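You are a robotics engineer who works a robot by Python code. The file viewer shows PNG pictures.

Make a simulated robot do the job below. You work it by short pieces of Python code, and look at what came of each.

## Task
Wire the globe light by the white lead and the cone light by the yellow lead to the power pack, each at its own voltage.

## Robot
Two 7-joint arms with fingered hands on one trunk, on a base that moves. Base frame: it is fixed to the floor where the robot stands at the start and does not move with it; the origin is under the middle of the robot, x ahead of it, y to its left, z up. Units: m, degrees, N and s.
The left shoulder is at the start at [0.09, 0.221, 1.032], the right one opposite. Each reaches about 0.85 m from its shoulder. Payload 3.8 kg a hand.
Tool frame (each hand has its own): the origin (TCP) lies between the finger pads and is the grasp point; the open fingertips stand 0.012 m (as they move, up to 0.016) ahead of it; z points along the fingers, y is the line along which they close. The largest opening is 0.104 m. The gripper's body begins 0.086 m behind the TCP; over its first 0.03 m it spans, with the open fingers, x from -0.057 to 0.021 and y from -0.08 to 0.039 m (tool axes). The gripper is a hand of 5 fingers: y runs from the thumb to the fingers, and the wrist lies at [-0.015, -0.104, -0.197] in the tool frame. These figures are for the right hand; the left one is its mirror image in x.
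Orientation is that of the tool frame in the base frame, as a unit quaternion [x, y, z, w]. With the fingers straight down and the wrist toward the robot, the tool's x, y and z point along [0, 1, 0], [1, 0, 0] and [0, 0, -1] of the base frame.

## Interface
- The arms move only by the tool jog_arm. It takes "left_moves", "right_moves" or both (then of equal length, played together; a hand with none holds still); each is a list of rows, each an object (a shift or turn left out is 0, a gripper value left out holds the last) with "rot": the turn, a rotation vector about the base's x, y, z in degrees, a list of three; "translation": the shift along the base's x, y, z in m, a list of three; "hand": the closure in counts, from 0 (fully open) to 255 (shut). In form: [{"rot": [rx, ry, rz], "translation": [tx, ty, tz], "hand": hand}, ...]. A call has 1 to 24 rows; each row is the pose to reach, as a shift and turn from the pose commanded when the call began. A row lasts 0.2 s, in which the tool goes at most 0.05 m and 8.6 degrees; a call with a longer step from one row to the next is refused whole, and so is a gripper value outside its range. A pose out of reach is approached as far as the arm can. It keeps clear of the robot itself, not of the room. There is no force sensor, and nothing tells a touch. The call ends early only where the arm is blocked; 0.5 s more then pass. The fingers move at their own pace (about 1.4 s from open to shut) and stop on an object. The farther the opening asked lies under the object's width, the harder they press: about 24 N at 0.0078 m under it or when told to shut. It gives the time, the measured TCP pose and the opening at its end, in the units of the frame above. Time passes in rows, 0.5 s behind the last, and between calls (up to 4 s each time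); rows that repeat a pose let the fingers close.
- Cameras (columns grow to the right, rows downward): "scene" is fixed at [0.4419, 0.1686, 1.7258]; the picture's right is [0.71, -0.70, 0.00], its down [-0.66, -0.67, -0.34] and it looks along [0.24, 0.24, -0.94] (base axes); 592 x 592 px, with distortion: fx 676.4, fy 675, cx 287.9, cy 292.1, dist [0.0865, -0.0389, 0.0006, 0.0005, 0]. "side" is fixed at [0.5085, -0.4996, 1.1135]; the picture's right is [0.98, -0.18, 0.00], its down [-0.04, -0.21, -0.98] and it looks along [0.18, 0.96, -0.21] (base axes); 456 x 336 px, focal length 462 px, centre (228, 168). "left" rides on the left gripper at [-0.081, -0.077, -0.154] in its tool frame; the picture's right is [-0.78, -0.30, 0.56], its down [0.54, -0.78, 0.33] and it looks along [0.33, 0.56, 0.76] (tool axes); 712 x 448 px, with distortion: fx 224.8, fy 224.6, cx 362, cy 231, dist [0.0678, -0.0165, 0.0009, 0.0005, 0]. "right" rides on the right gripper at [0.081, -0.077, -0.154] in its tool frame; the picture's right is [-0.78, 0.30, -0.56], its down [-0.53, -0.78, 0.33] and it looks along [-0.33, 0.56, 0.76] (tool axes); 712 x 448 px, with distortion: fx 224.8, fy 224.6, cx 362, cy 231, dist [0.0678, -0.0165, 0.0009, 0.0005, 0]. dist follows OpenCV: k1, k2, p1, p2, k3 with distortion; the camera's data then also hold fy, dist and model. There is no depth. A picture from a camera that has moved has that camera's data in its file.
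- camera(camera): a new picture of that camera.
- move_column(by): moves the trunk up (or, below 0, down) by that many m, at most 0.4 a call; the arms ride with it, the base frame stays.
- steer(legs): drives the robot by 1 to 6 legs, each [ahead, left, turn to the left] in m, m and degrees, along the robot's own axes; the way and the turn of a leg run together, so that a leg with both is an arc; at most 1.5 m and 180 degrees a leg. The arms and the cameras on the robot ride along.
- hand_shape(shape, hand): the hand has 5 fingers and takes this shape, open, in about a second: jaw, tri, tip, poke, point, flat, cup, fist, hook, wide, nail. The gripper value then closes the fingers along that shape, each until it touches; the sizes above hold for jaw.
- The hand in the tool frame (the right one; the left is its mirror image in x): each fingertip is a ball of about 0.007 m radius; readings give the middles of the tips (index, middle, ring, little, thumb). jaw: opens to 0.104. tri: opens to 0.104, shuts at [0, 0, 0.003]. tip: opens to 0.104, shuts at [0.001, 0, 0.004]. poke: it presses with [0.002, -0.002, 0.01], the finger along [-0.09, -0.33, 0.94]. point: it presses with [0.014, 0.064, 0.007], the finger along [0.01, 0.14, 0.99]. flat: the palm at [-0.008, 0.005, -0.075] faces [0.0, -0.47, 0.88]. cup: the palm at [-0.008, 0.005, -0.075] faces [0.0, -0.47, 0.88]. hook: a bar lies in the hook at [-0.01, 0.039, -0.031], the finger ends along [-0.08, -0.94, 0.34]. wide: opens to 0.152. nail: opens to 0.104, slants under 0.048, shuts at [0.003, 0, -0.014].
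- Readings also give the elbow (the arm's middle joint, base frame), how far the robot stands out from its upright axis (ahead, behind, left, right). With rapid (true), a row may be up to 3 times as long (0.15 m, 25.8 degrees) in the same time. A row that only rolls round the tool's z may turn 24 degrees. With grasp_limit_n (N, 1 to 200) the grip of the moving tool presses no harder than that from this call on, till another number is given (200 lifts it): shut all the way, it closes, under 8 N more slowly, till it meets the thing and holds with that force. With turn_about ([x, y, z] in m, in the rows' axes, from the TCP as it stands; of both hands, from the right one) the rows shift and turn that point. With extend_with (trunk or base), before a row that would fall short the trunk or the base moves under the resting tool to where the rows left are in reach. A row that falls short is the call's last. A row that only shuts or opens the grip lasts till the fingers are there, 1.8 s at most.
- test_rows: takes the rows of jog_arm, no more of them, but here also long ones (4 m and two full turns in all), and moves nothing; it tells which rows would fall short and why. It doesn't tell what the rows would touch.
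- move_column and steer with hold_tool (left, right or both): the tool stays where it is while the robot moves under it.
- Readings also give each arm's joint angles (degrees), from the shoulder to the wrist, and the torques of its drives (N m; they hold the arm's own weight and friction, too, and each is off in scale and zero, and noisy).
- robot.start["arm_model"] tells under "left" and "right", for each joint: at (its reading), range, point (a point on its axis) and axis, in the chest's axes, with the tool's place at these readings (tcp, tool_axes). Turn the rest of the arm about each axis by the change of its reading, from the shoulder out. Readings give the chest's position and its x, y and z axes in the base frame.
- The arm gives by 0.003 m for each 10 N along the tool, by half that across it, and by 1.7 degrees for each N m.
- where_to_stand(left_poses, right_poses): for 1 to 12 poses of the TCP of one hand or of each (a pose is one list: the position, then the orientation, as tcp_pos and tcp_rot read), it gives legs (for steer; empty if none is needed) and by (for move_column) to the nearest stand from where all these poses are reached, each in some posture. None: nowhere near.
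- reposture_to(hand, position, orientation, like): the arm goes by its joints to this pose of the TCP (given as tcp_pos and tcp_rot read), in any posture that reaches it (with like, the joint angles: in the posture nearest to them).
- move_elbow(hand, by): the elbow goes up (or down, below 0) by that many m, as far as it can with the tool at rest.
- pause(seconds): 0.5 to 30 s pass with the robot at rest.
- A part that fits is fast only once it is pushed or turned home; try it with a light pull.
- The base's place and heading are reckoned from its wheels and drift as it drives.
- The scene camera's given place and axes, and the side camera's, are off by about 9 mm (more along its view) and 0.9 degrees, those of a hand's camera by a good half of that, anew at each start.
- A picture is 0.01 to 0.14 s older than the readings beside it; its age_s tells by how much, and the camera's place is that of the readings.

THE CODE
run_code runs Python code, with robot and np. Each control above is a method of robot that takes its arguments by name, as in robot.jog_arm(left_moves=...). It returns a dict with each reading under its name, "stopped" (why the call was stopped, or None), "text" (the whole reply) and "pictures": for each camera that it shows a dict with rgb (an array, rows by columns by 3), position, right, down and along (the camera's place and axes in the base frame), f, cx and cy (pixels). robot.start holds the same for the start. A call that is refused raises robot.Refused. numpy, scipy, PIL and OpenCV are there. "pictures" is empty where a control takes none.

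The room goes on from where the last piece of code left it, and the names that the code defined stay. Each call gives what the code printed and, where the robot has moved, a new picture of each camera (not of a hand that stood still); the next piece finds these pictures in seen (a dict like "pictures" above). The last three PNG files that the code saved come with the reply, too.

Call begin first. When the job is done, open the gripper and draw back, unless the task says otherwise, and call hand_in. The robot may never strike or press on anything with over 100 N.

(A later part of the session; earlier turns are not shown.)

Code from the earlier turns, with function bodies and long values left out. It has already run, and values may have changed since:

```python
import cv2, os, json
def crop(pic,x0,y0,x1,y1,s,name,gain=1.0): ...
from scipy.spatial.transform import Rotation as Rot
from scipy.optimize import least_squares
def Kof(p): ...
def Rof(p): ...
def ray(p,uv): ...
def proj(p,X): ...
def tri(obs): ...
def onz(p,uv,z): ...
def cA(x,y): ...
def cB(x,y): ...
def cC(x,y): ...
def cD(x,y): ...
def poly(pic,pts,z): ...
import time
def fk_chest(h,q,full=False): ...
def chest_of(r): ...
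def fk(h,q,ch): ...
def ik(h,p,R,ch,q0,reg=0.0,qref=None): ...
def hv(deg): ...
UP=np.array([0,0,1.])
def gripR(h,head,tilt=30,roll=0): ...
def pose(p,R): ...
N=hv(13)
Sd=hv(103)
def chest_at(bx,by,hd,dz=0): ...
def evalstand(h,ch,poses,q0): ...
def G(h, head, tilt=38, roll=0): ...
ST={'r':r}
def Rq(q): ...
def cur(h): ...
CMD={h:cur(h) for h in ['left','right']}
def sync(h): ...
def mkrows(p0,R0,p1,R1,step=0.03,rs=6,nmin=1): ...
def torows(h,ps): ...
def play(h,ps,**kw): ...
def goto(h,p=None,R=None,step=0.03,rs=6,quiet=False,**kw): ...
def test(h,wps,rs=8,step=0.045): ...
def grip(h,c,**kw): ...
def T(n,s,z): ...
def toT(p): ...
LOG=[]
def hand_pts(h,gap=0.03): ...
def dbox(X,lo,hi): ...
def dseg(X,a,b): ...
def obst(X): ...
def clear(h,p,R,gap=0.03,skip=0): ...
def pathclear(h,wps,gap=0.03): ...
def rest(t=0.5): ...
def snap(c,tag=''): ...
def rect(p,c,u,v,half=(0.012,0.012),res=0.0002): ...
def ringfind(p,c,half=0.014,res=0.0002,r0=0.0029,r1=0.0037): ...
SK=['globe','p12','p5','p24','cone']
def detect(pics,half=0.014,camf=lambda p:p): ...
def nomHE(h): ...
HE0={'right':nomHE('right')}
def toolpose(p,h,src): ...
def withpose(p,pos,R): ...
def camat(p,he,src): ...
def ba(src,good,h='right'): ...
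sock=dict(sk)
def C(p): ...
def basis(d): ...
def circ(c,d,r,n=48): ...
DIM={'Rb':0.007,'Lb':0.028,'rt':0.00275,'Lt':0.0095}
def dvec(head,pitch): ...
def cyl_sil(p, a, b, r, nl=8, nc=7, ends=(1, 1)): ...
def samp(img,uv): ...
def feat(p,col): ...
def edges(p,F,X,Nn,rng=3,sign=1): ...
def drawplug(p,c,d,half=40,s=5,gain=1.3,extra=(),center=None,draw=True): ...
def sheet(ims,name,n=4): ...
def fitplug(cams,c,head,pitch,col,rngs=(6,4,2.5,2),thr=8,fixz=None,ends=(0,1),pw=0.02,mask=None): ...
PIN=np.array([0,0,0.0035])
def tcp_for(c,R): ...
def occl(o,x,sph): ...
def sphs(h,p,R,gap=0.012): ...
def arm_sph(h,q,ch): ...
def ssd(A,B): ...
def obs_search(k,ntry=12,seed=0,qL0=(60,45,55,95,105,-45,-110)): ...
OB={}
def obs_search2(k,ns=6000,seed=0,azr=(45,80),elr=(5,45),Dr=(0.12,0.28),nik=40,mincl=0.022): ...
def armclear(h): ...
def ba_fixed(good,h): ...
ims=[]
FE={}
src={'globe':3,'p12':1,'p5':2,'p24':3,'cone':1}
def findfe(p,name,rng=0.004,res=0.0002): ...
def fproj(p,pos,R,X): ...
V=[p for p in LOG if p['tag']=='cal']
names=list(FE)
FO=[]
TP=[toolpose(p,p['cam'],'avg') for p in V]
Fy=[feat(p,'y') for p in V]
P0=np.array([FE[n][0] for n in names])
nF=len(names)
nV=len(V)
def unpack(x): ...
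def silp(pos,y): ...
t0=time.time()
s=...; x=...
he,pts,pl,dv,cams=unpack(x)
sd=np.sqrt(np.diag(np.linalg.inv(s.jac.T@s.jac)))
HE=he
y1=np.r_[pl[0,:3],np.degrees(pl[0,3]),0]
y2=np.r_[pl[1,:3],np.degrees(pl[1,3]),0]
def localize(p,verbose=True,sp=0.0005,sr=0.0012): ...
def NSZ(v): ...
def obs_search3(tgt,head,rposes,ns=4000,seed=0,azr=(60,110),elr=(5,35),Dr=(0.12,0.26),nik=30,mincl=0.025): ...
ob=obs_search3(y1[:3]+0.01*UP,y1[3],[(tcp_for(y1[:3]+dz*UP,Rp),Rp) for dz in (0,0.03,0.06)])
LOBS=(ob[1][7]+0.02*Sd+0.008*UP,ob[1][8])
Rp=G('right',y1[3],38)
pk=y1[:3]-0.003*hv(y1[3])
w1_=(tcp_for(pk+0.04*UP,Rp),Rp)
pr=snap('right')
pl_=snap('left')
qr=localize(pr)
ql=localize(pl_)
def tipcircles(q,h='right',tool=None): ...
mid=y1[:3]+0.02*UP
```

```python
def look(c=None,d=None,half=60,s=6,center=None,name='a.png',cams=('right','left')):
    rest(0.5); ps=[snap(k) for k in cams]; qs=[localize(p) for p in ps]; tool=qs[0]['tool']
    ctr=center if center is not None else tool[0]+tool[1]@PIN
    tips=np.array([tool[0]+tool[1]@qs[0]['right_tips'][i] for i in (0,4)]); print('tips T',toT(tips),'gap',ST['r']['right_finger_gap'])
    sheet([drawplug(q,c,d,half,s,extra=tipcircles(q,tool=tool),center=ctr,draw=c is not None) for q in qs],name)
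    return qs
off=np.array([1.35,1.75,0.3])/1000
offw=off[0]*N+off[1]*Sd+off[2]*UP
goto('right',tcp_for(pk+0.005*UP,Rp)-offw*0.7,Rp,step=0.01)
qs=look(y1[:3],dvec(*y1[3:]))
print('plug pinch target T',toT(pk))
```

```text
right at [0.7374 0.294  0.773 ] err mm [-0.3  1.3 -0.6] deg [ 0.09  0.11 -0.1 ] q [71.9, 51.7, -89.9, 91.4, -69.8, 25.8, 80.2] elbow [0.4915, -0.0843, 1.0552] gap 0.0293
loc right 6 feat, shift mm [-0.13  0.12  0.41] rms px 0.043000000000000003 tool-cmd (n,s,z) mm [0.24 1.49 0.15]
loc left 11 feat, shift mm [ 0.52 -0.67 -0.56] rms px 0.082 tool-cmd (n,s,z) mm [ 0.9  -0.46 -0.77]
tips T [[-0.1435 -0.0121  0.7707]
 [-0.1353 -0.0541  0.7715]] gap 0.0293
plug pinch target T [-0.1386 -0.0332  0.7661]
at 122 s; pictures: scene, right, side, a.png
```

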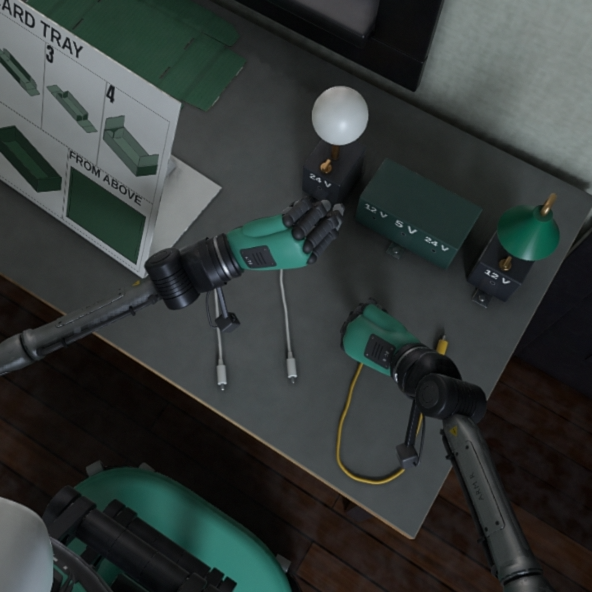

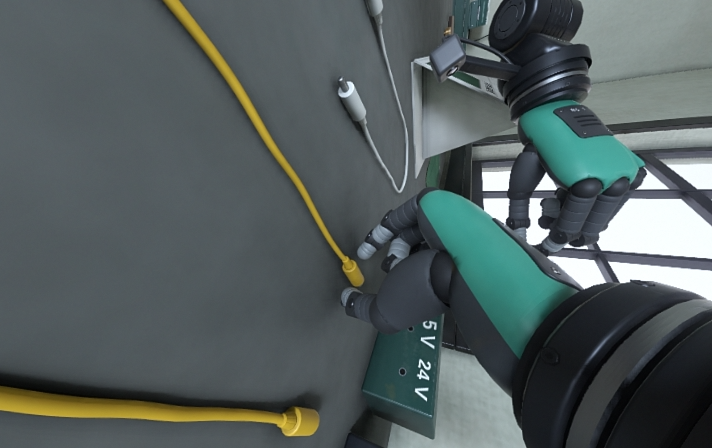

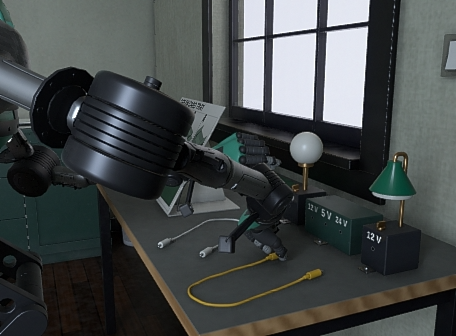

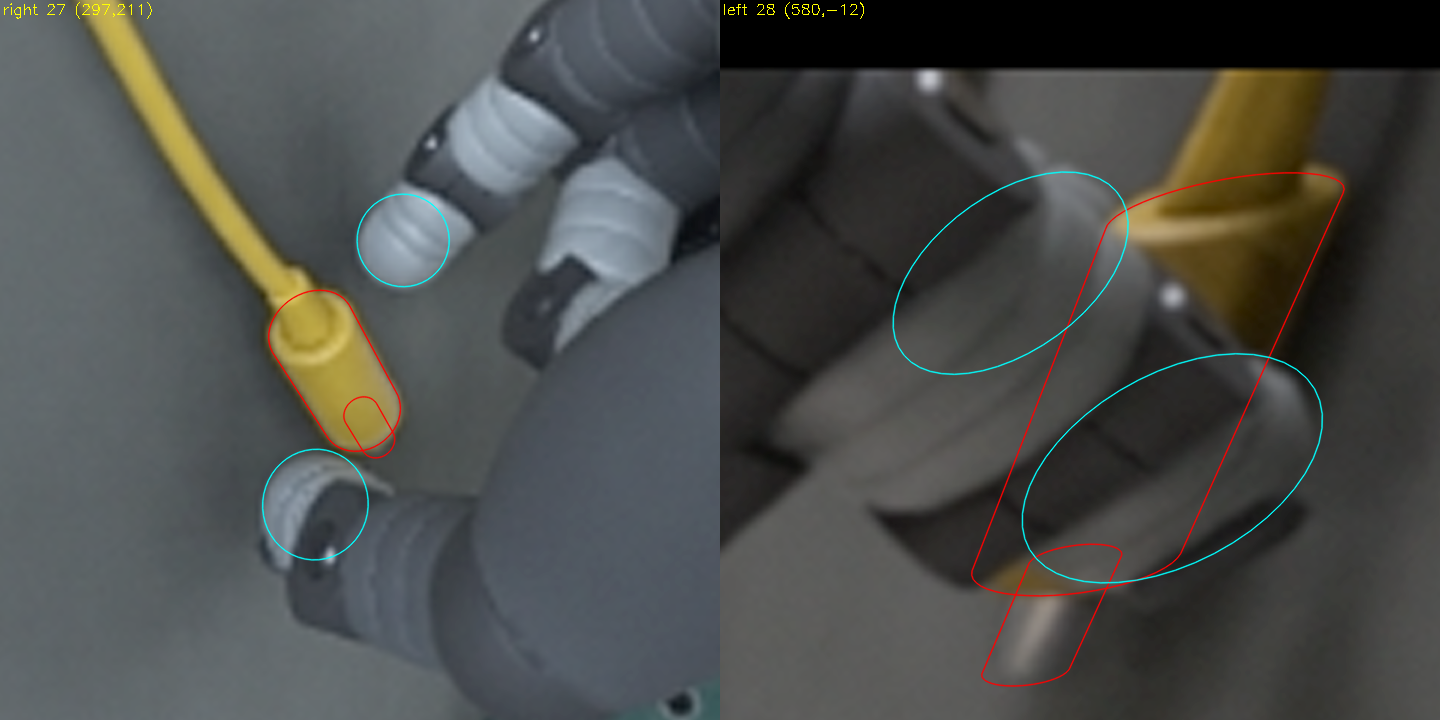

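```python
goto('right',CMD['right'][0]-0.0048*UP+0.0005*N,step=0.002)
print(ST['r']['right_joint torques'])
qs=look(y1[:3],dvec(*y1[3:]),name='a.png')
grip('right',255,grasp_limit_n=7)
qs=look(y1[:3],dvec(*y1[3:]),name='b.png')
print(ST['r']['right_fingertips'])
```

```text
right at [0.7386 0.2938 0.7707] err mm [0.5 1.  1.9] deg [ 0.22  0.03 -0.07] q [71.2, 51.5, -89.5, 90.9, -69.1, 25.8, 79.1] elbow [0.4858, -0.0855, 1.0582] gap 0.0293
[10.99, 3.07, 6.48, 0.89, 0.16, -0.25, -0.06]
loc right 6 feat, shift mm [-0.06  0.03 -0.12] rms px 0.031 tool-cmd (n,s,z) mm [0.35 1.23 2.61]
loc left 12 feat, shift mm [-0.04 -0.91 -0.43] rms px 0.07700000000000001 tool-cmd (n,s,z) mm [ 0.26 -0.52 -0.41]
tips T [[-0.1431 -0.0119  0.7683]
 [-0.1331 -0.0547  0.7696]] gap 0.0274
right gap 0.01 tips [0.0009, 0.0171, 0.0052] [-0.0011, -0.0135, 0.0043] None
loc right 6 feat, shift mm [ 0.09  0.2  -0.06] rms px 0.052000000000000005 tool-cmd (n,s,z) mm [0.73 2.22 3.21]
loc left 12 feat, shift mm [-0.15 -0.89 -0.27] rms px 0.07800000000000001 tool-cmd (n,s,z) mm [ 0.5  -0.17 -0.47]
tips T [[-0.141  -0.0205  0.7685]
 [-0.1371 -0.0423  0.7699]] gap 0.0067
[[0.0007, 0.012, 0.0041], [-0.0084, -0.0037, -0.0485], [-0.0249, -0.0072, -0.0572], [-0.0368, -0.0075, -0.0629], [0.0003, -0.0101, 0.0024]]
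at 124 s; pictures: scene, right, side, a.png, b.png
```

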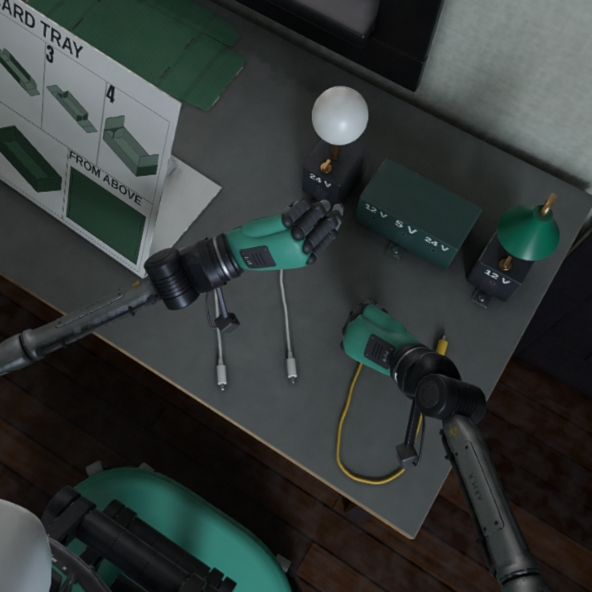

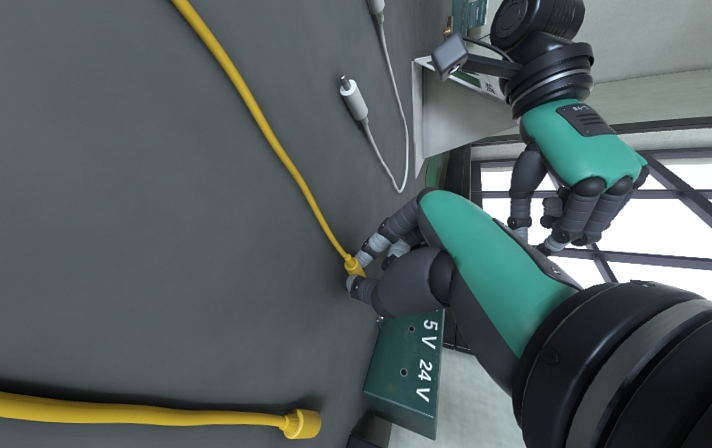

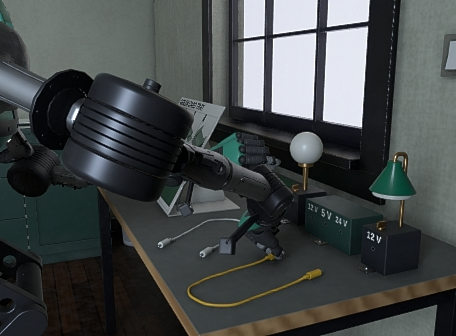

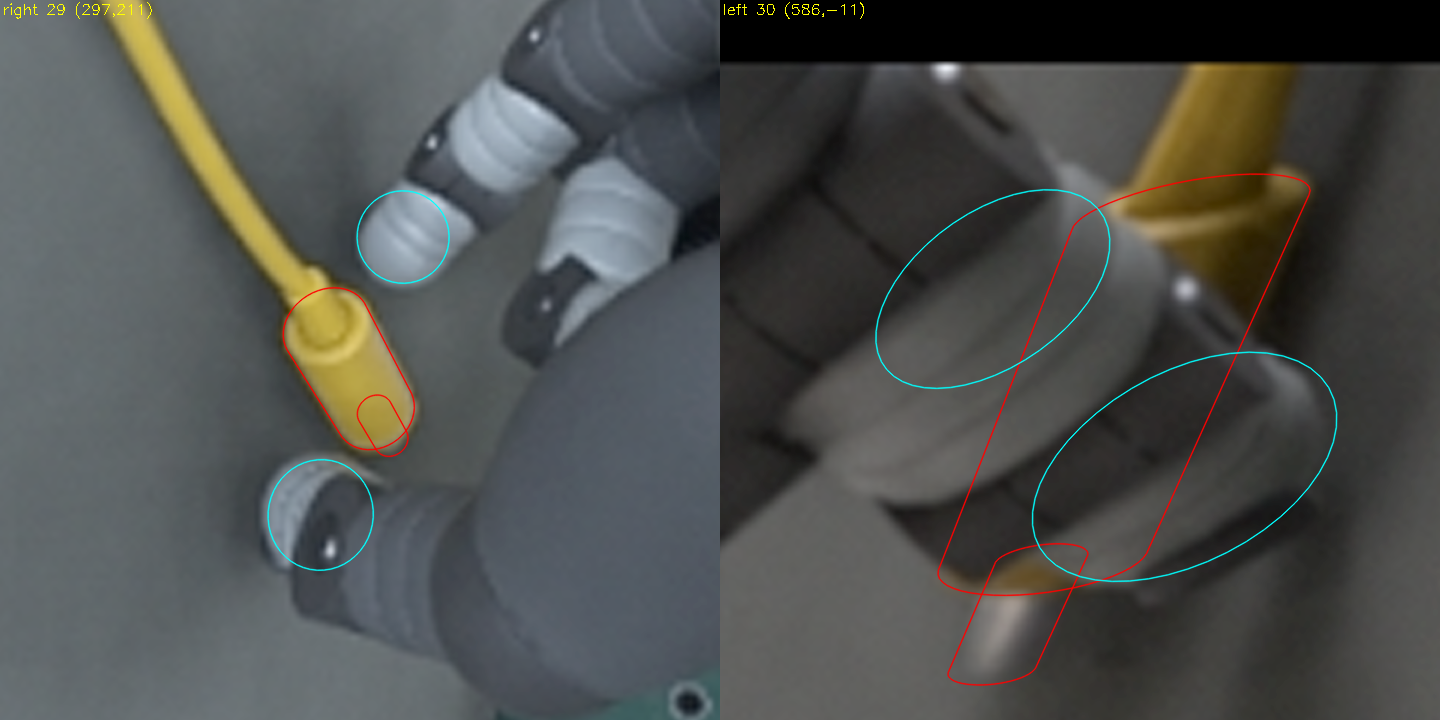

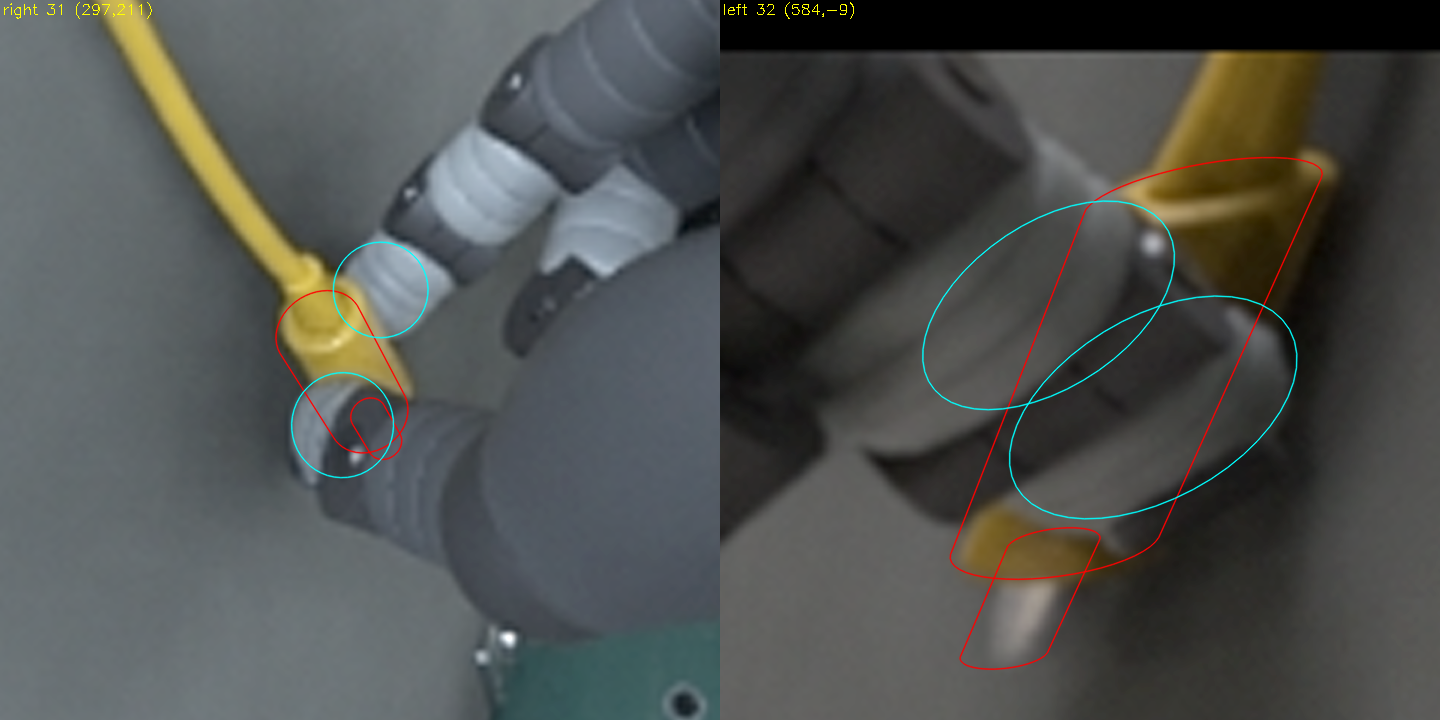

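```python
goto('right',CMD['right'][0]+0.02*UP,step=0.004)
qs=look(y1[:3]+0.017*UP,dvec(*y1[3:]),name='a.png')
print(ST['r']['right_fingertips'])
```

```text
right at [0.7385 0.2938 0.7884] err mm [ 0.4  1.  -0.4] deg [ 0.13  0.12 -0.2 ] q [73.6, 52.7, -90.1, 93.1, -70.8, 26.6, 82.6] elbow [0.4893, -0.0875, 1.0641] gap 0.0044
loc right 6 feat, shift mm [-0.67  0.28 -0.68] rms px 0.047 tool-cmd (n,s,z) mm [ 0.33  1.46 -0.85]
loc left 12 feat, shift mm [-0.09  0.31 -0.46] rms px 0.09200000000000001 tool-cmd (n,s,z) mm [ 0.87 -0.57 -0.6 ]
tips T [[-0.1414 -0.0202  0.7838]
 [-0.1375 -0.0431  0.7859]] gap 0.0044
[[0.0008, 0.0131, 0.0047], [-0.0085, -0.0036, -0.0523], [-0.0254, -0.0041, -0.0611], [-0.0363, -0.0068, -0.0671], [0.0003, -0.0101, 0.0024]]
at 126 s; pictures: scene, right, side, a.png
```

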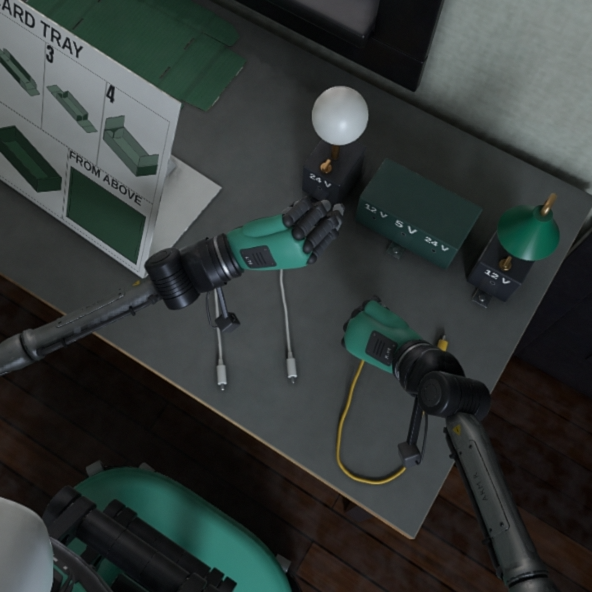

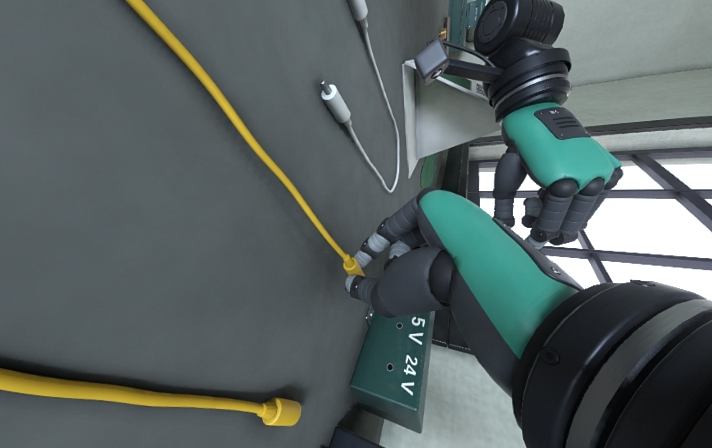

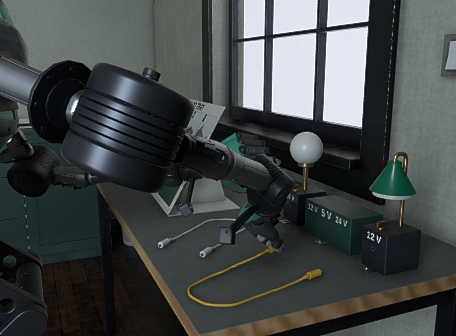

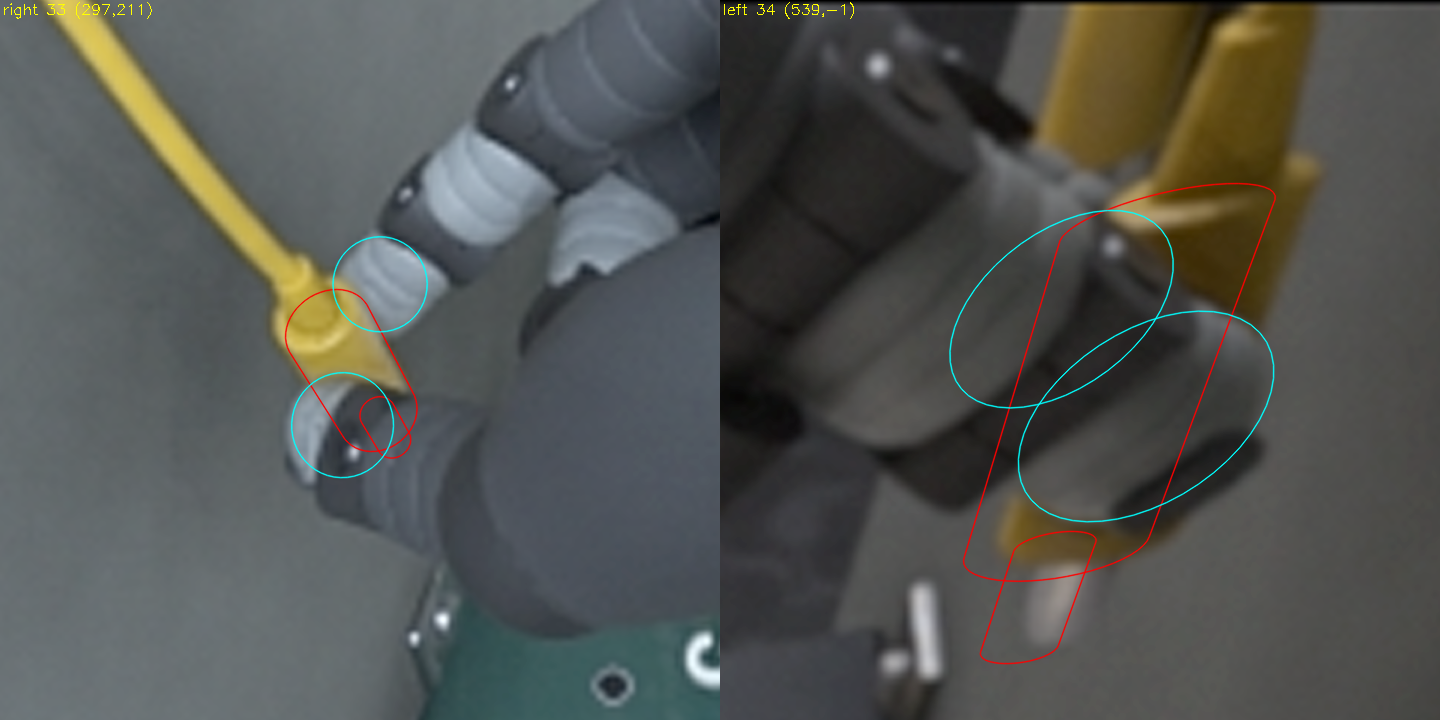

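```python
def cone_sil(o,a,b,r1,r2,ts):
    d=(b-a)/np.linalg.norm(b-a); w=o-a; al=w@d; w=w-d*al; D=np.linalg.norm(w); w/=D; u=np.cross(d,w); L=np.linalg.norm(b-a)
    ph=np.arccos(np.clip((r1+(r2-r1)*al/L)/D,-1,1)); X=[];Nn=[]
    for sg in (1,-1):
        nn=w*np.cos(ph)+sg*u*np.sin(ph)
        for t in ts: X.append(a+(b-a)*t+(r1+(r2-r1)*t)*nn);Nn.append(nn)
    return np.array(X),np.array(Nn)
# relief radius profile from old views
for vid,y in ((10,y1),(6,y1),(4,y2),(17,y1)):
    vi=[p['id'] for p in V].index(vid); q=withpose(V[vi],*cams[vi]); d=dvec(*y[3:]); F=feat(q,'y'); out=[]
    for a_ in np.arange(-0.026,0.012,0.002):
        r0=0.0062 if a_>-0.0126 else 0.0037
        X,Nn=cone_sil(q['position'],y[:3]+d*a_,y[:3]+d*(a_+0.001),r0,r0,[0]); E,n2,g=edges(q,F,X,Nn,rng=5)
        sc_=np.linalg.norm(proj(q,X+Nn*1e-4)-proj(q,X),axis=1)/1e-4
        out.append(r0+np.mean(((E-proj(q,X))*n2).sum(1)/sc_))
    print(vid,np.round(np.array(out)*1000,1))
print(np.arange(-26,12,2))
```

```text
10 [1.8 1.8 2.7 3.  3.2 3.4 3.8 5.9 6.2 6.1 6.1 6.2 6.1 6.  6.  6.1 6.1 6.1 6.1]
6 [2.2 2.1 2.8 3.1 3.4 3.6 4.  6.  6.1 6.1 6.1 6.2 6.2 6.2 6.1 6.2 6.1 6.2 6.1]
4 [1.7 1.9 2.6 2.9 3.2 3.4 5.4 6.  5.9 6.1 6.1 6.1 6.1 6.1 6.1 6.1 6.1 6.1 6.1]
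17 [1.9 2.1 2.8 3.1 3.4 3.7 4.2 6.2 6.2 6.2 6.3 6.2 6.3 6.3 6.3 6.2 6.2 6.2 6.2]
[-26 -24 -22 -20 -18 -16 -14 -12 -10  -8  -6  -4  -2   0   2   4   6   8  10]
at 126 s; pictures: none, as the robot has not moved
```

```python
DIM['Rb']=0.0061
def plug_sil(o,c,d):
    Lh=DIM['Lb']/2; Rb=DIM['Rb']
    X1,N1=cone_sil(o,c-d*Lh,c+d*Lh,Rb,Rb,np.linspace(0.06,0.94,12))
    X2,N2=cone_sil(o,c-d*Lh,c-d*(Lh+0.01),0.0039,0.0027,np.linspace(0.25,0.85,5))
    w=o-c; w=w-d*(w@d); w/=np.linalg.norm(w); u=np.cross(d,w); X3=[];N3=[]
    for cc,dd,ths in ((c+d*Lh,d,np.linspace(-1.2,1.2,11)),(c-d*Lh,-d,[-1.2,-1.05,1.05,1.2])):
        facing=(o-cc)@dd>0
        for th in ths:
            nn=(-w if facing else w)*np.cos(th)+u*np.sin(th); x=cc+(Rb-0.0001)*nn
            m=np.cross(np.cross(d,nn),x-o); m/=np.linalg.norm(m)
            if m@(x-c)<0: m=-m
            X3.append(x);N3.append(m)
    return np.r_[X1,X2,X3],np.r_[N1,N2,N3]
def finger_sph(tool,tips,r=0.0078):
    t,R=tool; L=[]
    for tp,sg in ((tips[0],1),(tips[4],-1)):
        dd=np.array([0.08 if sg>0 else 0.03,sg*0.58,-0.81])
        for a in np.arange(0,0.05,0.004): L.append(tp+dd*a)
    return t+np.array(L)@R.T,np.full(len(L),r)
def visible(o,X,c,d,sph):
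    ok=np.ones(len(X),bool)
    for i,x in enumerate(X):
        if (dseg(sph[0],o,x)-sph[1]).min()<0: ok[i]=False; continue
        if 24<=i<34:   # relief: not in front of or behind the body
            v=(x-o)/np.linalg.norm(x-o); P_=x+np.arange(-0.03,0.03,0.001)[:,None]*v; al=(P_-c)@d; rad=np.linalg.norm(P_-c-al[:,None]*d,axis=1)
            if ((np.abs(al)<DIM['Lb']/2+0.0008)&(rad<DIM['Rb']+0.0008)).any(): ok[i]=False
    return ok
def inhand_fit(views,c0,d0,col,rngs=(5,3,2,1.5),thr=6,show='a.png',half=36,s=7,prior=(0.003,0.15)):
    # views: (camera, right tool pose)
    u0,v0=np.cross(d0,[0,1.,0]),np.array([0,1.,0]); x=np.zeros(5)
    def un(x): 
        d=d0+x[3]*u0+x[4]*v0; return c0+x[:3],d/np.linalg.norm(d)
    Fs=[feat(q,col) for q,_ in views]
    for rg in rngs:
        c,d=un(x); Es=[]
        for (q,(t,R)),F in zip(views,Fs):
            X,Nn=plug_sil(q['position'],t+R@c,R@d); E,n2,g=edges(q,F,X,Nn,rng=rg*(1.5 if q['cam']=='left' else 1))
            Es.append((E,n2,(g>thr)&visible(q['position'],X,t+R@c,R@d,finger_sph((t,R),q['right_tips']))))
        def f(y):
            c,d=un(y); out=[]
            for (q,(t,R)),(E,n2,ok) in zip(views,Es):
                X,_=plug_sil(q['position'],t+R@c,R@d); out.append((((fproj(q,q['position'],Rof(q),X)-E)*n2).sum(1))[ok]/0.3)
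            return np.r_[np.concatenate(out),y[:3]/prior[0],y[3:]/prior[1]]
        so=least_squares(f,x,x_scale=[1e-3]*3+[.03,.03],loss='cauchy'); x=so.x
    c,d=un(x); cov=np.linalg.inv(so.jac.T@so.jac); R=views[0][1][1]
    J=np.c_[np.eye(3),u0*0.022,v0*0.022]; Tn=np.stack([N,Sd,UP])@R; sdt=np.sqrt(np.diag(Tn@J@cov@J.T@Tn.T))
    dw=R@d; tipw=views[0][1][0]+R@(c+d*(DIM['Lb']/2+DIM['Lt']))
    print('c',np.round(c*1000,2),'tip(tool)',np.round((c+d*0.0221)*1000,2),'head %.1f pitch %.1f'%(np.degrees(np.arctan2(dw[1],dw[0])),np.degrees(np.arcsin(dw[2]))),'tip T',toT(tipw),'sd',np.round(sdt*1000,2),'n',[int(e[2].sum()) for e in Es],'med',np.median(np.abs(so.fun)).round(2))
    if show:
        ims=[]
        for (q,(t,R)),(E,n2,ok) in zip(views,Es):
            cw=t+R@c; hf=half if q['cam']=='right' else half*2; ss=s if q['cam']=='right' else s/2
            im=drawplug2(q,cw,R@d,hf,ss,E[ok]); ims.append(im)
        sheet(ims,show,4 if len(ims)>3 else len(ims))
    return c,d
def drawplug2(p,c,d,half,s,E=(),gain=1.4,extra=(),center=None):
    uv0=proj(p,c if center is None else center); x0=int(uv0[0])-half;y0=int(uv0[1])-half; W=int(round(2*half*s))
    im=cv2.warpAffine(p['rgb'],np.array([[s,0,-s*x0],[0,s,-s*y0]],float),(W,W),flags=cv2.INTER_CUBIC); im=(255*(im/255.)**(1/gain)).astype(np.uint8).copy()
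    tf=lambda X:((proj(p,X)-[x0,y0])*s).reshape(-1,2); Lh=DIM['Lb']/2
    for a,b,r1,r2 in ((-Lh,Lh,DIM['Rb'],DIM['Rb']),(Lh,Lh+DIM['Lt'],DIM['rt'],DIM['rt']),(-Lh,-Lh-0.01,0.0039,0.0027)):
        hull=cv2.convexHull(tf(np.r_[circ(c+a*d,d,r1),circ(c+b*d,d,r2)]).astype(np.float32))
        cv2.polylines(im,[np.round(hull*16).astype(np.int32)],True,(255,0,0),1,cv2.LINE_AA,4)
    for e in E: cv2.circle(im,tuple(int(v) for v in np.round((e-[x0,y0])*s)),2,(0,255,0),-1)
    for X in extra: cv2.polylines(im,[np.round(tf(X)*16).astype(np.int32)],True,(0,255,255),1,cv2.LINE_AA,4)
    cv2.putText(im,'%s %s'%(p.get('cam',''),p.get('id','')),(2,14),0,0.5,(255,255,0),1); return im
def pair(verbose=False):
    rest(0.5); qr=localize(snap('right'),verbose); ql=localize(snap('left'),verbose); return [(qr,qr['tool']),(ql,qr['tool'])]
t,R=qs[0]['tool']; c0=R.T@(y1[:3]+0.0155*UP+0.001*Sd-t); d0=R.T@dvec(*y1[3:])
cH,dH=inhand_fit([(qs[0],(t,R)),(qs[1],(t,R))],c0,d0,'y',show='a.png')
grip('right',255,grasp_limit_n=15)
vw=pair(); cH,dH=inhand_fit(vw,cH,dH,'y',show='b.png')
```

```text
c [1.17 1.1  7.63] tip(tool) [-16.37   1.42  21.06] head 26.0 pitch 0.5 tip T [-0.1159 -0.0266  0.7814] sd [0.16 0.37 0.21] n [25, 24] med 0.52
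right gap 0.0059 tips [0.0015, 0.011, 0.0032] [0.0003, -0.0101, 0.0024] None
c [2.01 0.69 7.08] tip(tool) [-15.34   0.9   20.76] head 25.7 pitch -0.3 tip T [-0.1167 -0.0273  0.7809] sd [0.13 0.32 0.12] n [21, 26] med 0.5
at 128 s; pictures: scene, side, a.png, b.png
```

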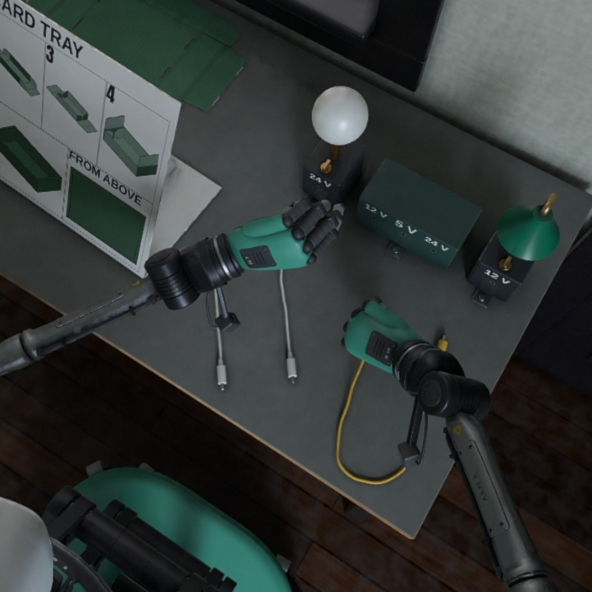

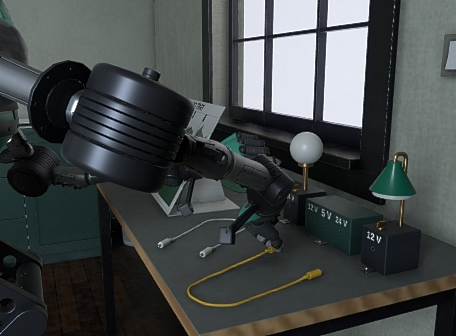

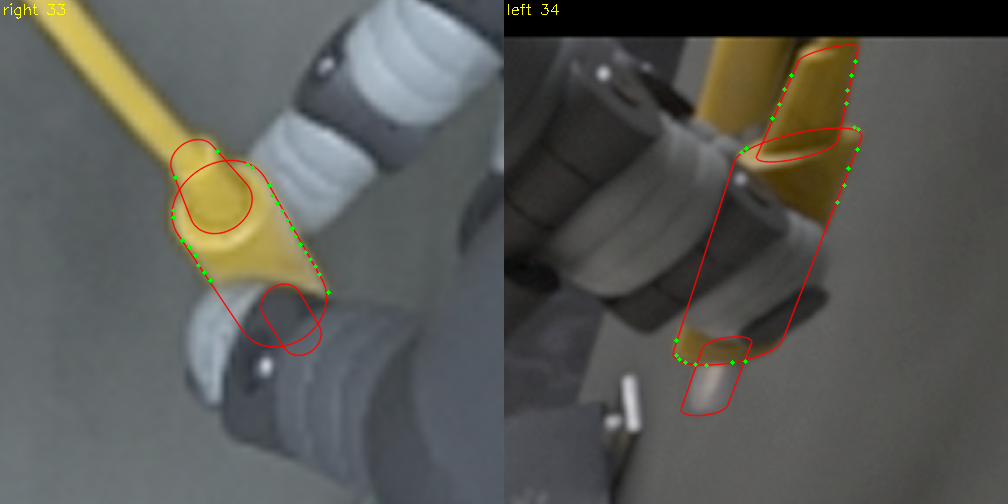

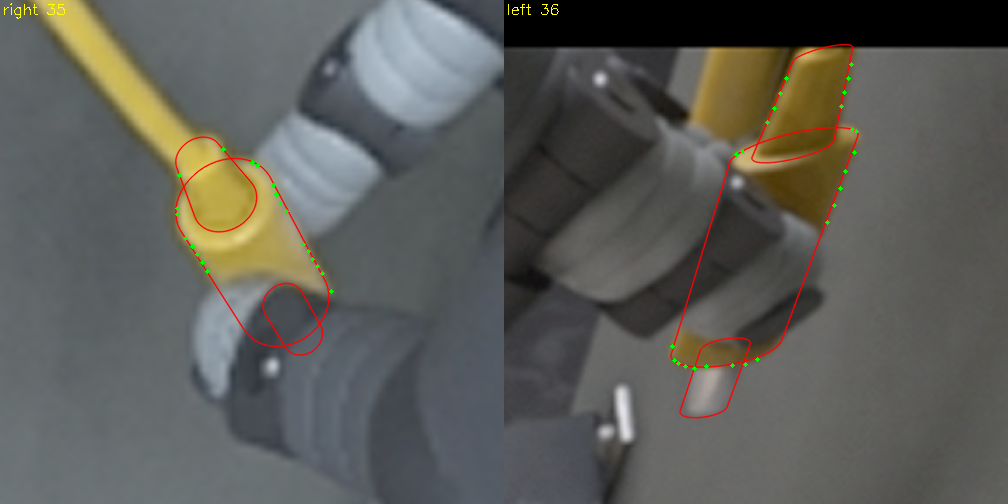

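```python
def obs_search4(k,ns=12000,seed=1,azr=(50,100),elr=(5,60),Dr=(0.13,0.33),nik=60,mincl=0.022,nout=8):
    rng=np.random.default_rng(seed); ch=chest_of(ST['r']); Rr=G('right',13); tgt=sock[k]-0.006*N
    RS=[sphs('right',sock[k]-d*N-Rr@np.array([0.002,0.001,0.007]),Rr) for d in (0.012,0.028,0.06)]
    RA=(np.vstack([x[0] for x in RS]),np.concatenate([x[1] for x in RS])); cand=[]
    for i in range(ns):
        D=rng.uniform(*Dr);az=np.radians(rng.uniform(*azr));el=np.radians(rng.uniform(*elr))
        w=(-N*np.cos(az)+Sd*np.sin(az))*np.cos(el)+UP*np.sin(el); o=tgt+D*w
        if occl(o,sock[k]-0.014*N,RS[1])<0.0: continue
        if min(v.min() for v in obst(tgt+np.linspace(0.03,D,14)[:,None]*w).values())<0.003: continue
        ax=rng.uniform(12,50);ay=rng.uniform(-36,36)
        v=np.array([np.tan(np.radians(ax)),np.tan(np.radians(ay)),1]);v/=np.linalg.norm(v)
        R0=Rot.align_vectors([-w],[v])[0].as_matrix(); Rc=Rot.from_rotvec(w*rng.uniform(0,2*np.pi)).as_matrix()@R0
        R=Rc@HE['left'][1].T; p=o-R@HE['left'][0]; S_=sphs('left',p,R,0.0)
        hh=ssd(S_,RA)
        if hh<mincl: continue
        cl=min(float((vv-S_[1]).min()) for vv in obst(S_[0]).values())
        if cl<mincl: continue
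        cand.append((D*v[2]**1.5,np.degrees(az),np.degrees(el),ax,ay,cl,hh,p,R,D))
    cand.sort(key=lambda c:c[0]); out=[]; tried=0
    for c in cand:
        wr=c[7]+c[8]@np.array([0.015,-0.104,-0.197])
        if np.linalg.norm(wr-(ch[0]+ch[1]@np.array([0.04,0.221,0])))>0.61: continue
        tried+=1
        if tried>nik or len(out)>=nout: break
        for q0 in (ST['r']['left_joint angles'],[60,20,-50,80,60,-60,-60],[60,20,-50,80,-60,60,0]):
            q,e,m=ik('left',c[7],c[8],ch,np.array(q0,float))
            if e<0.05 and m>8:
                A=arm_sph('left',q,ch); acl=min(float((vv-A[1]).min()) for vv in obst(A[0]).values())
                if acl>0.02: out.append(c+(q,m,acl)); break
    print(len(cand),'candidates')
    for c in out: print(np.round(c[:7],3),'D',round(c[9],3),'tcp',toT(c[7]),'cam',toT(c[7]+c[8]@HE['left'][0]),np.round(c[10]),round(c[11]),round(c[12],3),'turn',np.degrees(Rot.from_matrix(c[8]@CMD['left'][1].T).magnitude()).round())
    return out
OB['p12']=obs_search4('p12')
```

```text
495 candidates
[ 0.104 75.987 40.717 48.607 35.213  0.036  0.023] D 0.223 tcp [-0.16    0.1194  0.8224] cam [-0.0474  0.2151  0.9457] [ 90.  18. -98.  58. -69.  87. -25.] 28 0.041 turn 145.0
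[ 0.126 91.333 59.595 49.192 -0.804  0.027  0.052] D 0.239 tcp [-0.1379  0.1633  0.8681] cam [-0.0037  0.1716  1.0058] [  96.   15. -101.   48.  -75.   95.  -73.] 20 0.043 turn 177.0
[ 0.129 89.158 55.155 41.504 34.895  0.034  0.065] D 0.238 tcp [-0.0846  0.1881  0.8187] cam [-0.0085  0.1869  0.9954] [  56.  -10.   -9.   58.  -12. -106.   99.] 9 0.06 turn 175.0
[ 0.135 75.371 44.273 49.672 25.379  0.043  0.04 ] D 0.278 tcp [-0.1492  0.082   0.9459] cam [-0.0568  0.2438  0.9944] [  97.   12. -101.   40.  -33.   99.   -7.] 16 0.046 turn 112.0
[  0.147  84.349  56.933  49.448 -21.902   0.069   0.06 ] D 0.294 tcp [-0.1502  0.0773  0.9925] cam [-0.0223  0.2106  1.0465] [101.  17. -99.  48. -37.  96. -36.] 19 0.078 turn 129.0
[ 0.147 74.75  42.91  41.461 30.844  0.027  0.027] D 0.26 tcp [-0.1491  0.1336  0.8418] cam [-0.0565  0.2345  0.977 ] [ 91.  24. -95.  67. -75.  84. -17.] 31 0.041 turn 145.0
[ 0.147 84.739 52.748 43.69  33.253  0.057  0.038] D 0.279 tcp [-0.1451  0.1373  0.899 ] cam [-0.022   0.2191  1.0222] [ 101.    6. -110.   39.  -56.  104.  -24.] 11 0.081 turn 146.0
[ 0.153 86.952 59.99  49.495  2.537  0.056  0.063] D 0.292 tcp [-0.1569  0.1266  0.9448] cam [-0.0142  0.1969  1.0532] [ 107.   12. -111.   47.  -49.  101.  -45.] 14 0.096 turn 153.0
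at 128 s; pictures: none, as the robot has not moved
```

```python
def align_R(R,d,target):
    dw=R@d; ax=np.cross(dw,target); s=np.linalg.norm(ax)
    return Rot.from_rotvec(ax/s*np.arctan2(s,dw@target)).as_matrix()@R if s>1e-9 else R
TIP=DIM['Lb']/2+DIM['Lt']
def tcp_tip(tipw,R,c,d): return tipw-R@(c+d*TIP)
Rins=align_R(G('right',13,38),dH,N)
allv=[]
for n_,s_ in ((-0.14,-0.02),(-0.11,-0.01)):
    p_=tcp_tip(T(n_,s_,0.80),Rins,cH,dH); print('hand-hand',ssd(sphs('right',p_,Rins),sphs('left',*CMD['left'],0.01)))
    goto('right',p_,Rins,step=0.01,rs=3); vw=pair(True); allv+=vw
    cH,dH=inhand_fit(vw,cH,dH,'y',show=None)
cH,dH=inhand_fit(allv,cH,dH,'y',show='a.png')
```

```text
hand-hand 0.043465336265787954
right at [0.7123 0.3016 0.8057] err mm [ 0.5  0.3 -1.1] deg [-0.03  0.22  0.18] q [82.1, 55.6, -100.4, 107.2, -118.6, 20.1, 142.3] elbow [0.4886, -0.0983, 1.0886] gap 0.0059
loc right 4 feat, shift mm [ 0.16 -0.42 -0.72] rms px 0.036 tool-cmd (n,s,z) mm [ 0.71 -0.01 -1.25]
loc left 11 feat, shift mm [-0.07  0.31 -0.53] rms px 0.074 tool-cmd (n,s,z) mm [ 0.92 -0.47 -0.66]
c [1.41 0.67 7.66] tip(tool) [-16.29   0.88  20.89] head 13.2 pitch 1.3 tip T [-0.1385 -0.02    0.7991] sd [0.12 0.5  0.27] n [20, 7] med 0.21
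hand-hand 0.03456252698531238
right at [0.7375 0.3181 0.8068] err mm [-0.5  0.4  0.5] deg [-0.03  0.22  0.18] q [84.6, 50.3, -101.8, 100.5, -111.4, 19.3, 137.4] elbow [0.5049, -0.077, 1.0925] gap 0.0059
loc right 4 feat, shift mm [-0.12  0.49  0.17] rms px 0.044000000000000004 tool-cmd (n,s,z) mm [0.37 1.45 0.84]
loc left 9 feat, shift mm [-0.04  0.3  -0.54] rms px 0.07600000000000001 tool-cmd (n,s,z) mm [ 0.92 -0.59 -0.68]
c [1.91 0.69 7.54] tip(tool) [-15.52   1.12  21.13] head 13.8 pitch 0.1 tip T [-0.1101 -0.0082  0.8001] sd [0.12 0.4  0.16] n [21, 21] med 0.45
c [1.88 0.79 7.56] tip(tool) [-15.55   1.34  21.14] head 14.1 pitch 0.1 tip T [-0.1389 -0.0195  0.7985] sd [0.11 0.3  0.15] n [19, 7, 19, 21] med 0.39
at 131 s; pictures: scene, right, side
```

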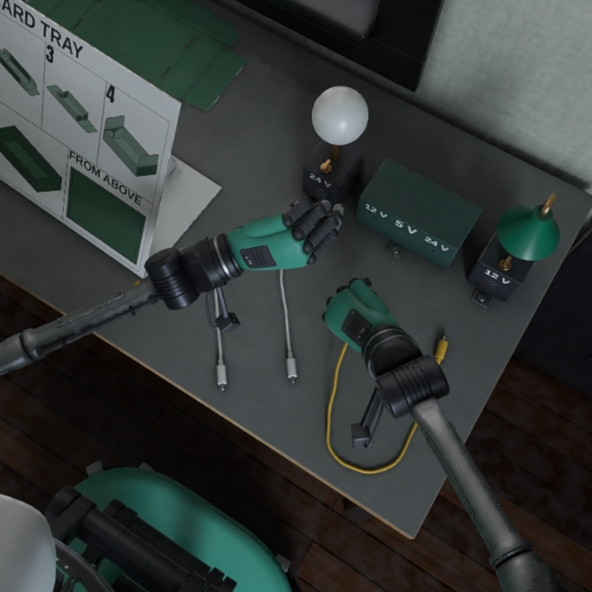

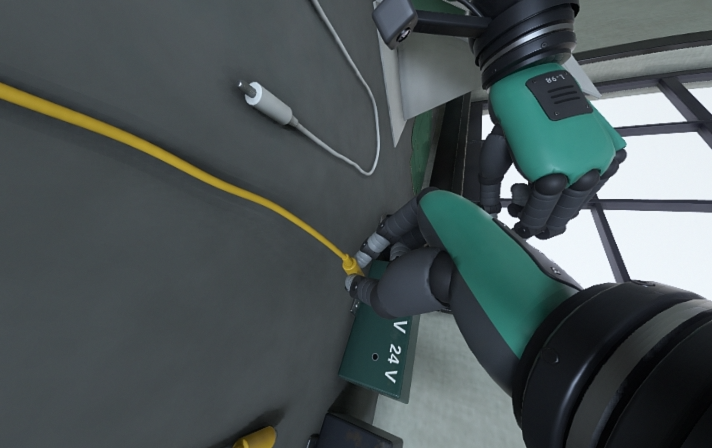

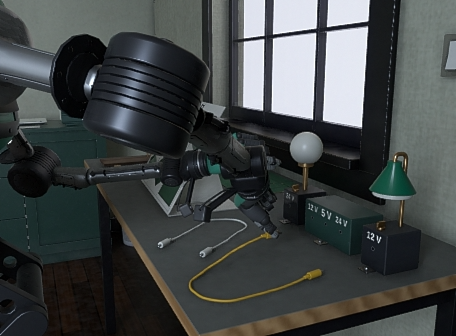

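View /workdir/runs/start0/a.png

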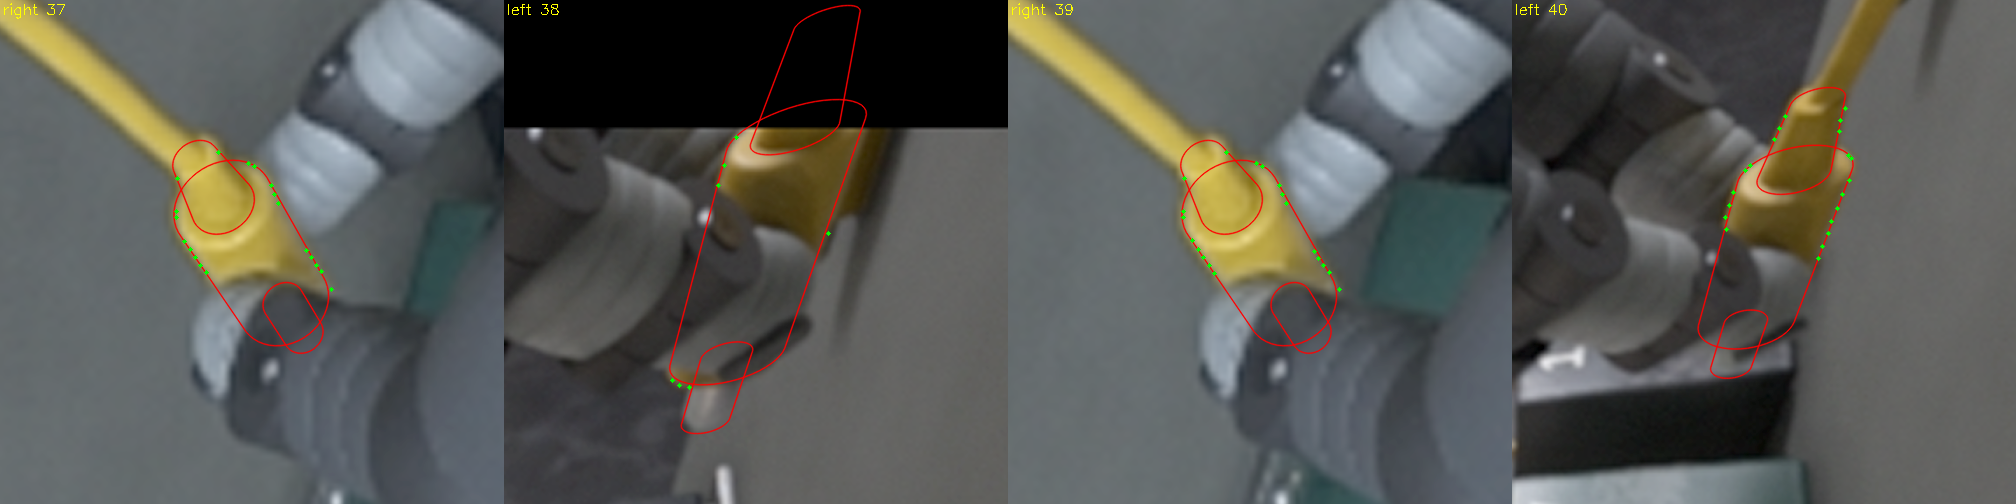

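```python
def turn_about_cam(p,R,deg,shift=np.zeros(3)):
    o=p+R@HE['left'][0]; Q=Rot.from_euler('z',deg,degrees=True).as_matrix(); R2=Q@R; return o+shift-R2@HE['left'][0],R2
L2=turn_about_cam(*CMD['left'],22,-0.01*N+0.005*Sd)
print(toT(L2[0]),pathclear('left',[L2],0.01)); test('left',[L2])
pre=tcp_tip(sock['p12']-0.03*N,Rins,cH,dH)
print('hh',[ssd(sphs('right',pre+a*N,Rins),sphs('left',*L2,0.01)) for a in (-0.03,0,0.04)])
goto('left',*L2); print(armclear('left'))
r=robot.move_elbow(hand='right',by=-0.07); ST['r']=r; print(r['stopped'],r['right_joint angles'],r['right_elbow'],cur('right')[0]-CMD['right'][0])
goto('right',pre,Rins,step=0.012)
vw=pair(True); c2,d2=inhand_fit(vw,cH,dH,'y',show='b.png')
```

```text
[-0.0883  0.1585  0.9179] {'table': 0.038, 'pack': 0.105, 'gbox': 0.101, 'cbox': 0.22, 'knobs': 0.102, 'globe': 0.082, 'cone': 0.206, 'sign': 0.043}
every row is in reach
left fingertips at the last pose, as now bent (base frame): [[0.756, 0.487, 0.923], [0.703, 0.48, 0.93], [0.691, 0.487, 0.942], [0.683, 0.492, 0.952], [0.745, 0.503, 0.911]]
hh [np.float64(0.026491805960513825), np.float64(0.03642817721315564), np.float64(0.051328360298517665)]
left at [0.7477 0.493  0.9198] err mm [ 1.5 -0.2  1.9] deg [-0.14  0.   -0.11] q [10.0, 0.4, -17.4, 101.6, -32.0, -0.3, -24.1] elbow [0.2, 0.5091, 0.8556] gap 0.01
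{}
None [58.8, 49.1, -69.9, 100.4, -113.8, 33.0, 124.3] [0.4777, -0.0795, 1.0183] [-0.0007  0.0002 -0.    ]
right at [0.8042 0.3966 0.8068] err mm [ 1.9  2.1 -0.2] deg [-0.14  0.21  0.14] q [65.2, 29.5, -69.5, 76.3, -108.3, 35.6, 114.9] elbow [0.5118, 0.0163, 1.0097] gap 0.0053
loc right 4 feat, shift mm [-0.82  0.15 -0.44] rms px 0.034999999999999996 tool-cmd (n,s,z) mm [ 1.04  1.56 -0.06]
loc left 3 feat, shift mm [ 0.2  -1.27 -0.93] rms px 0.072 tool-cmd (n,s,z) mm [ 0.46 -2.49  0.29]
c [2.86 0.85 7.04] tip(tool) [-14.61   0.8   20.57] head 12.5 pitch 0.4 tip T [-0.0305  0.052   0.7998] sd [0.43 0.36 0.16] n [21, 26] med 0.46
at 137 s; pictures: scene, right, left, side, b.png
```

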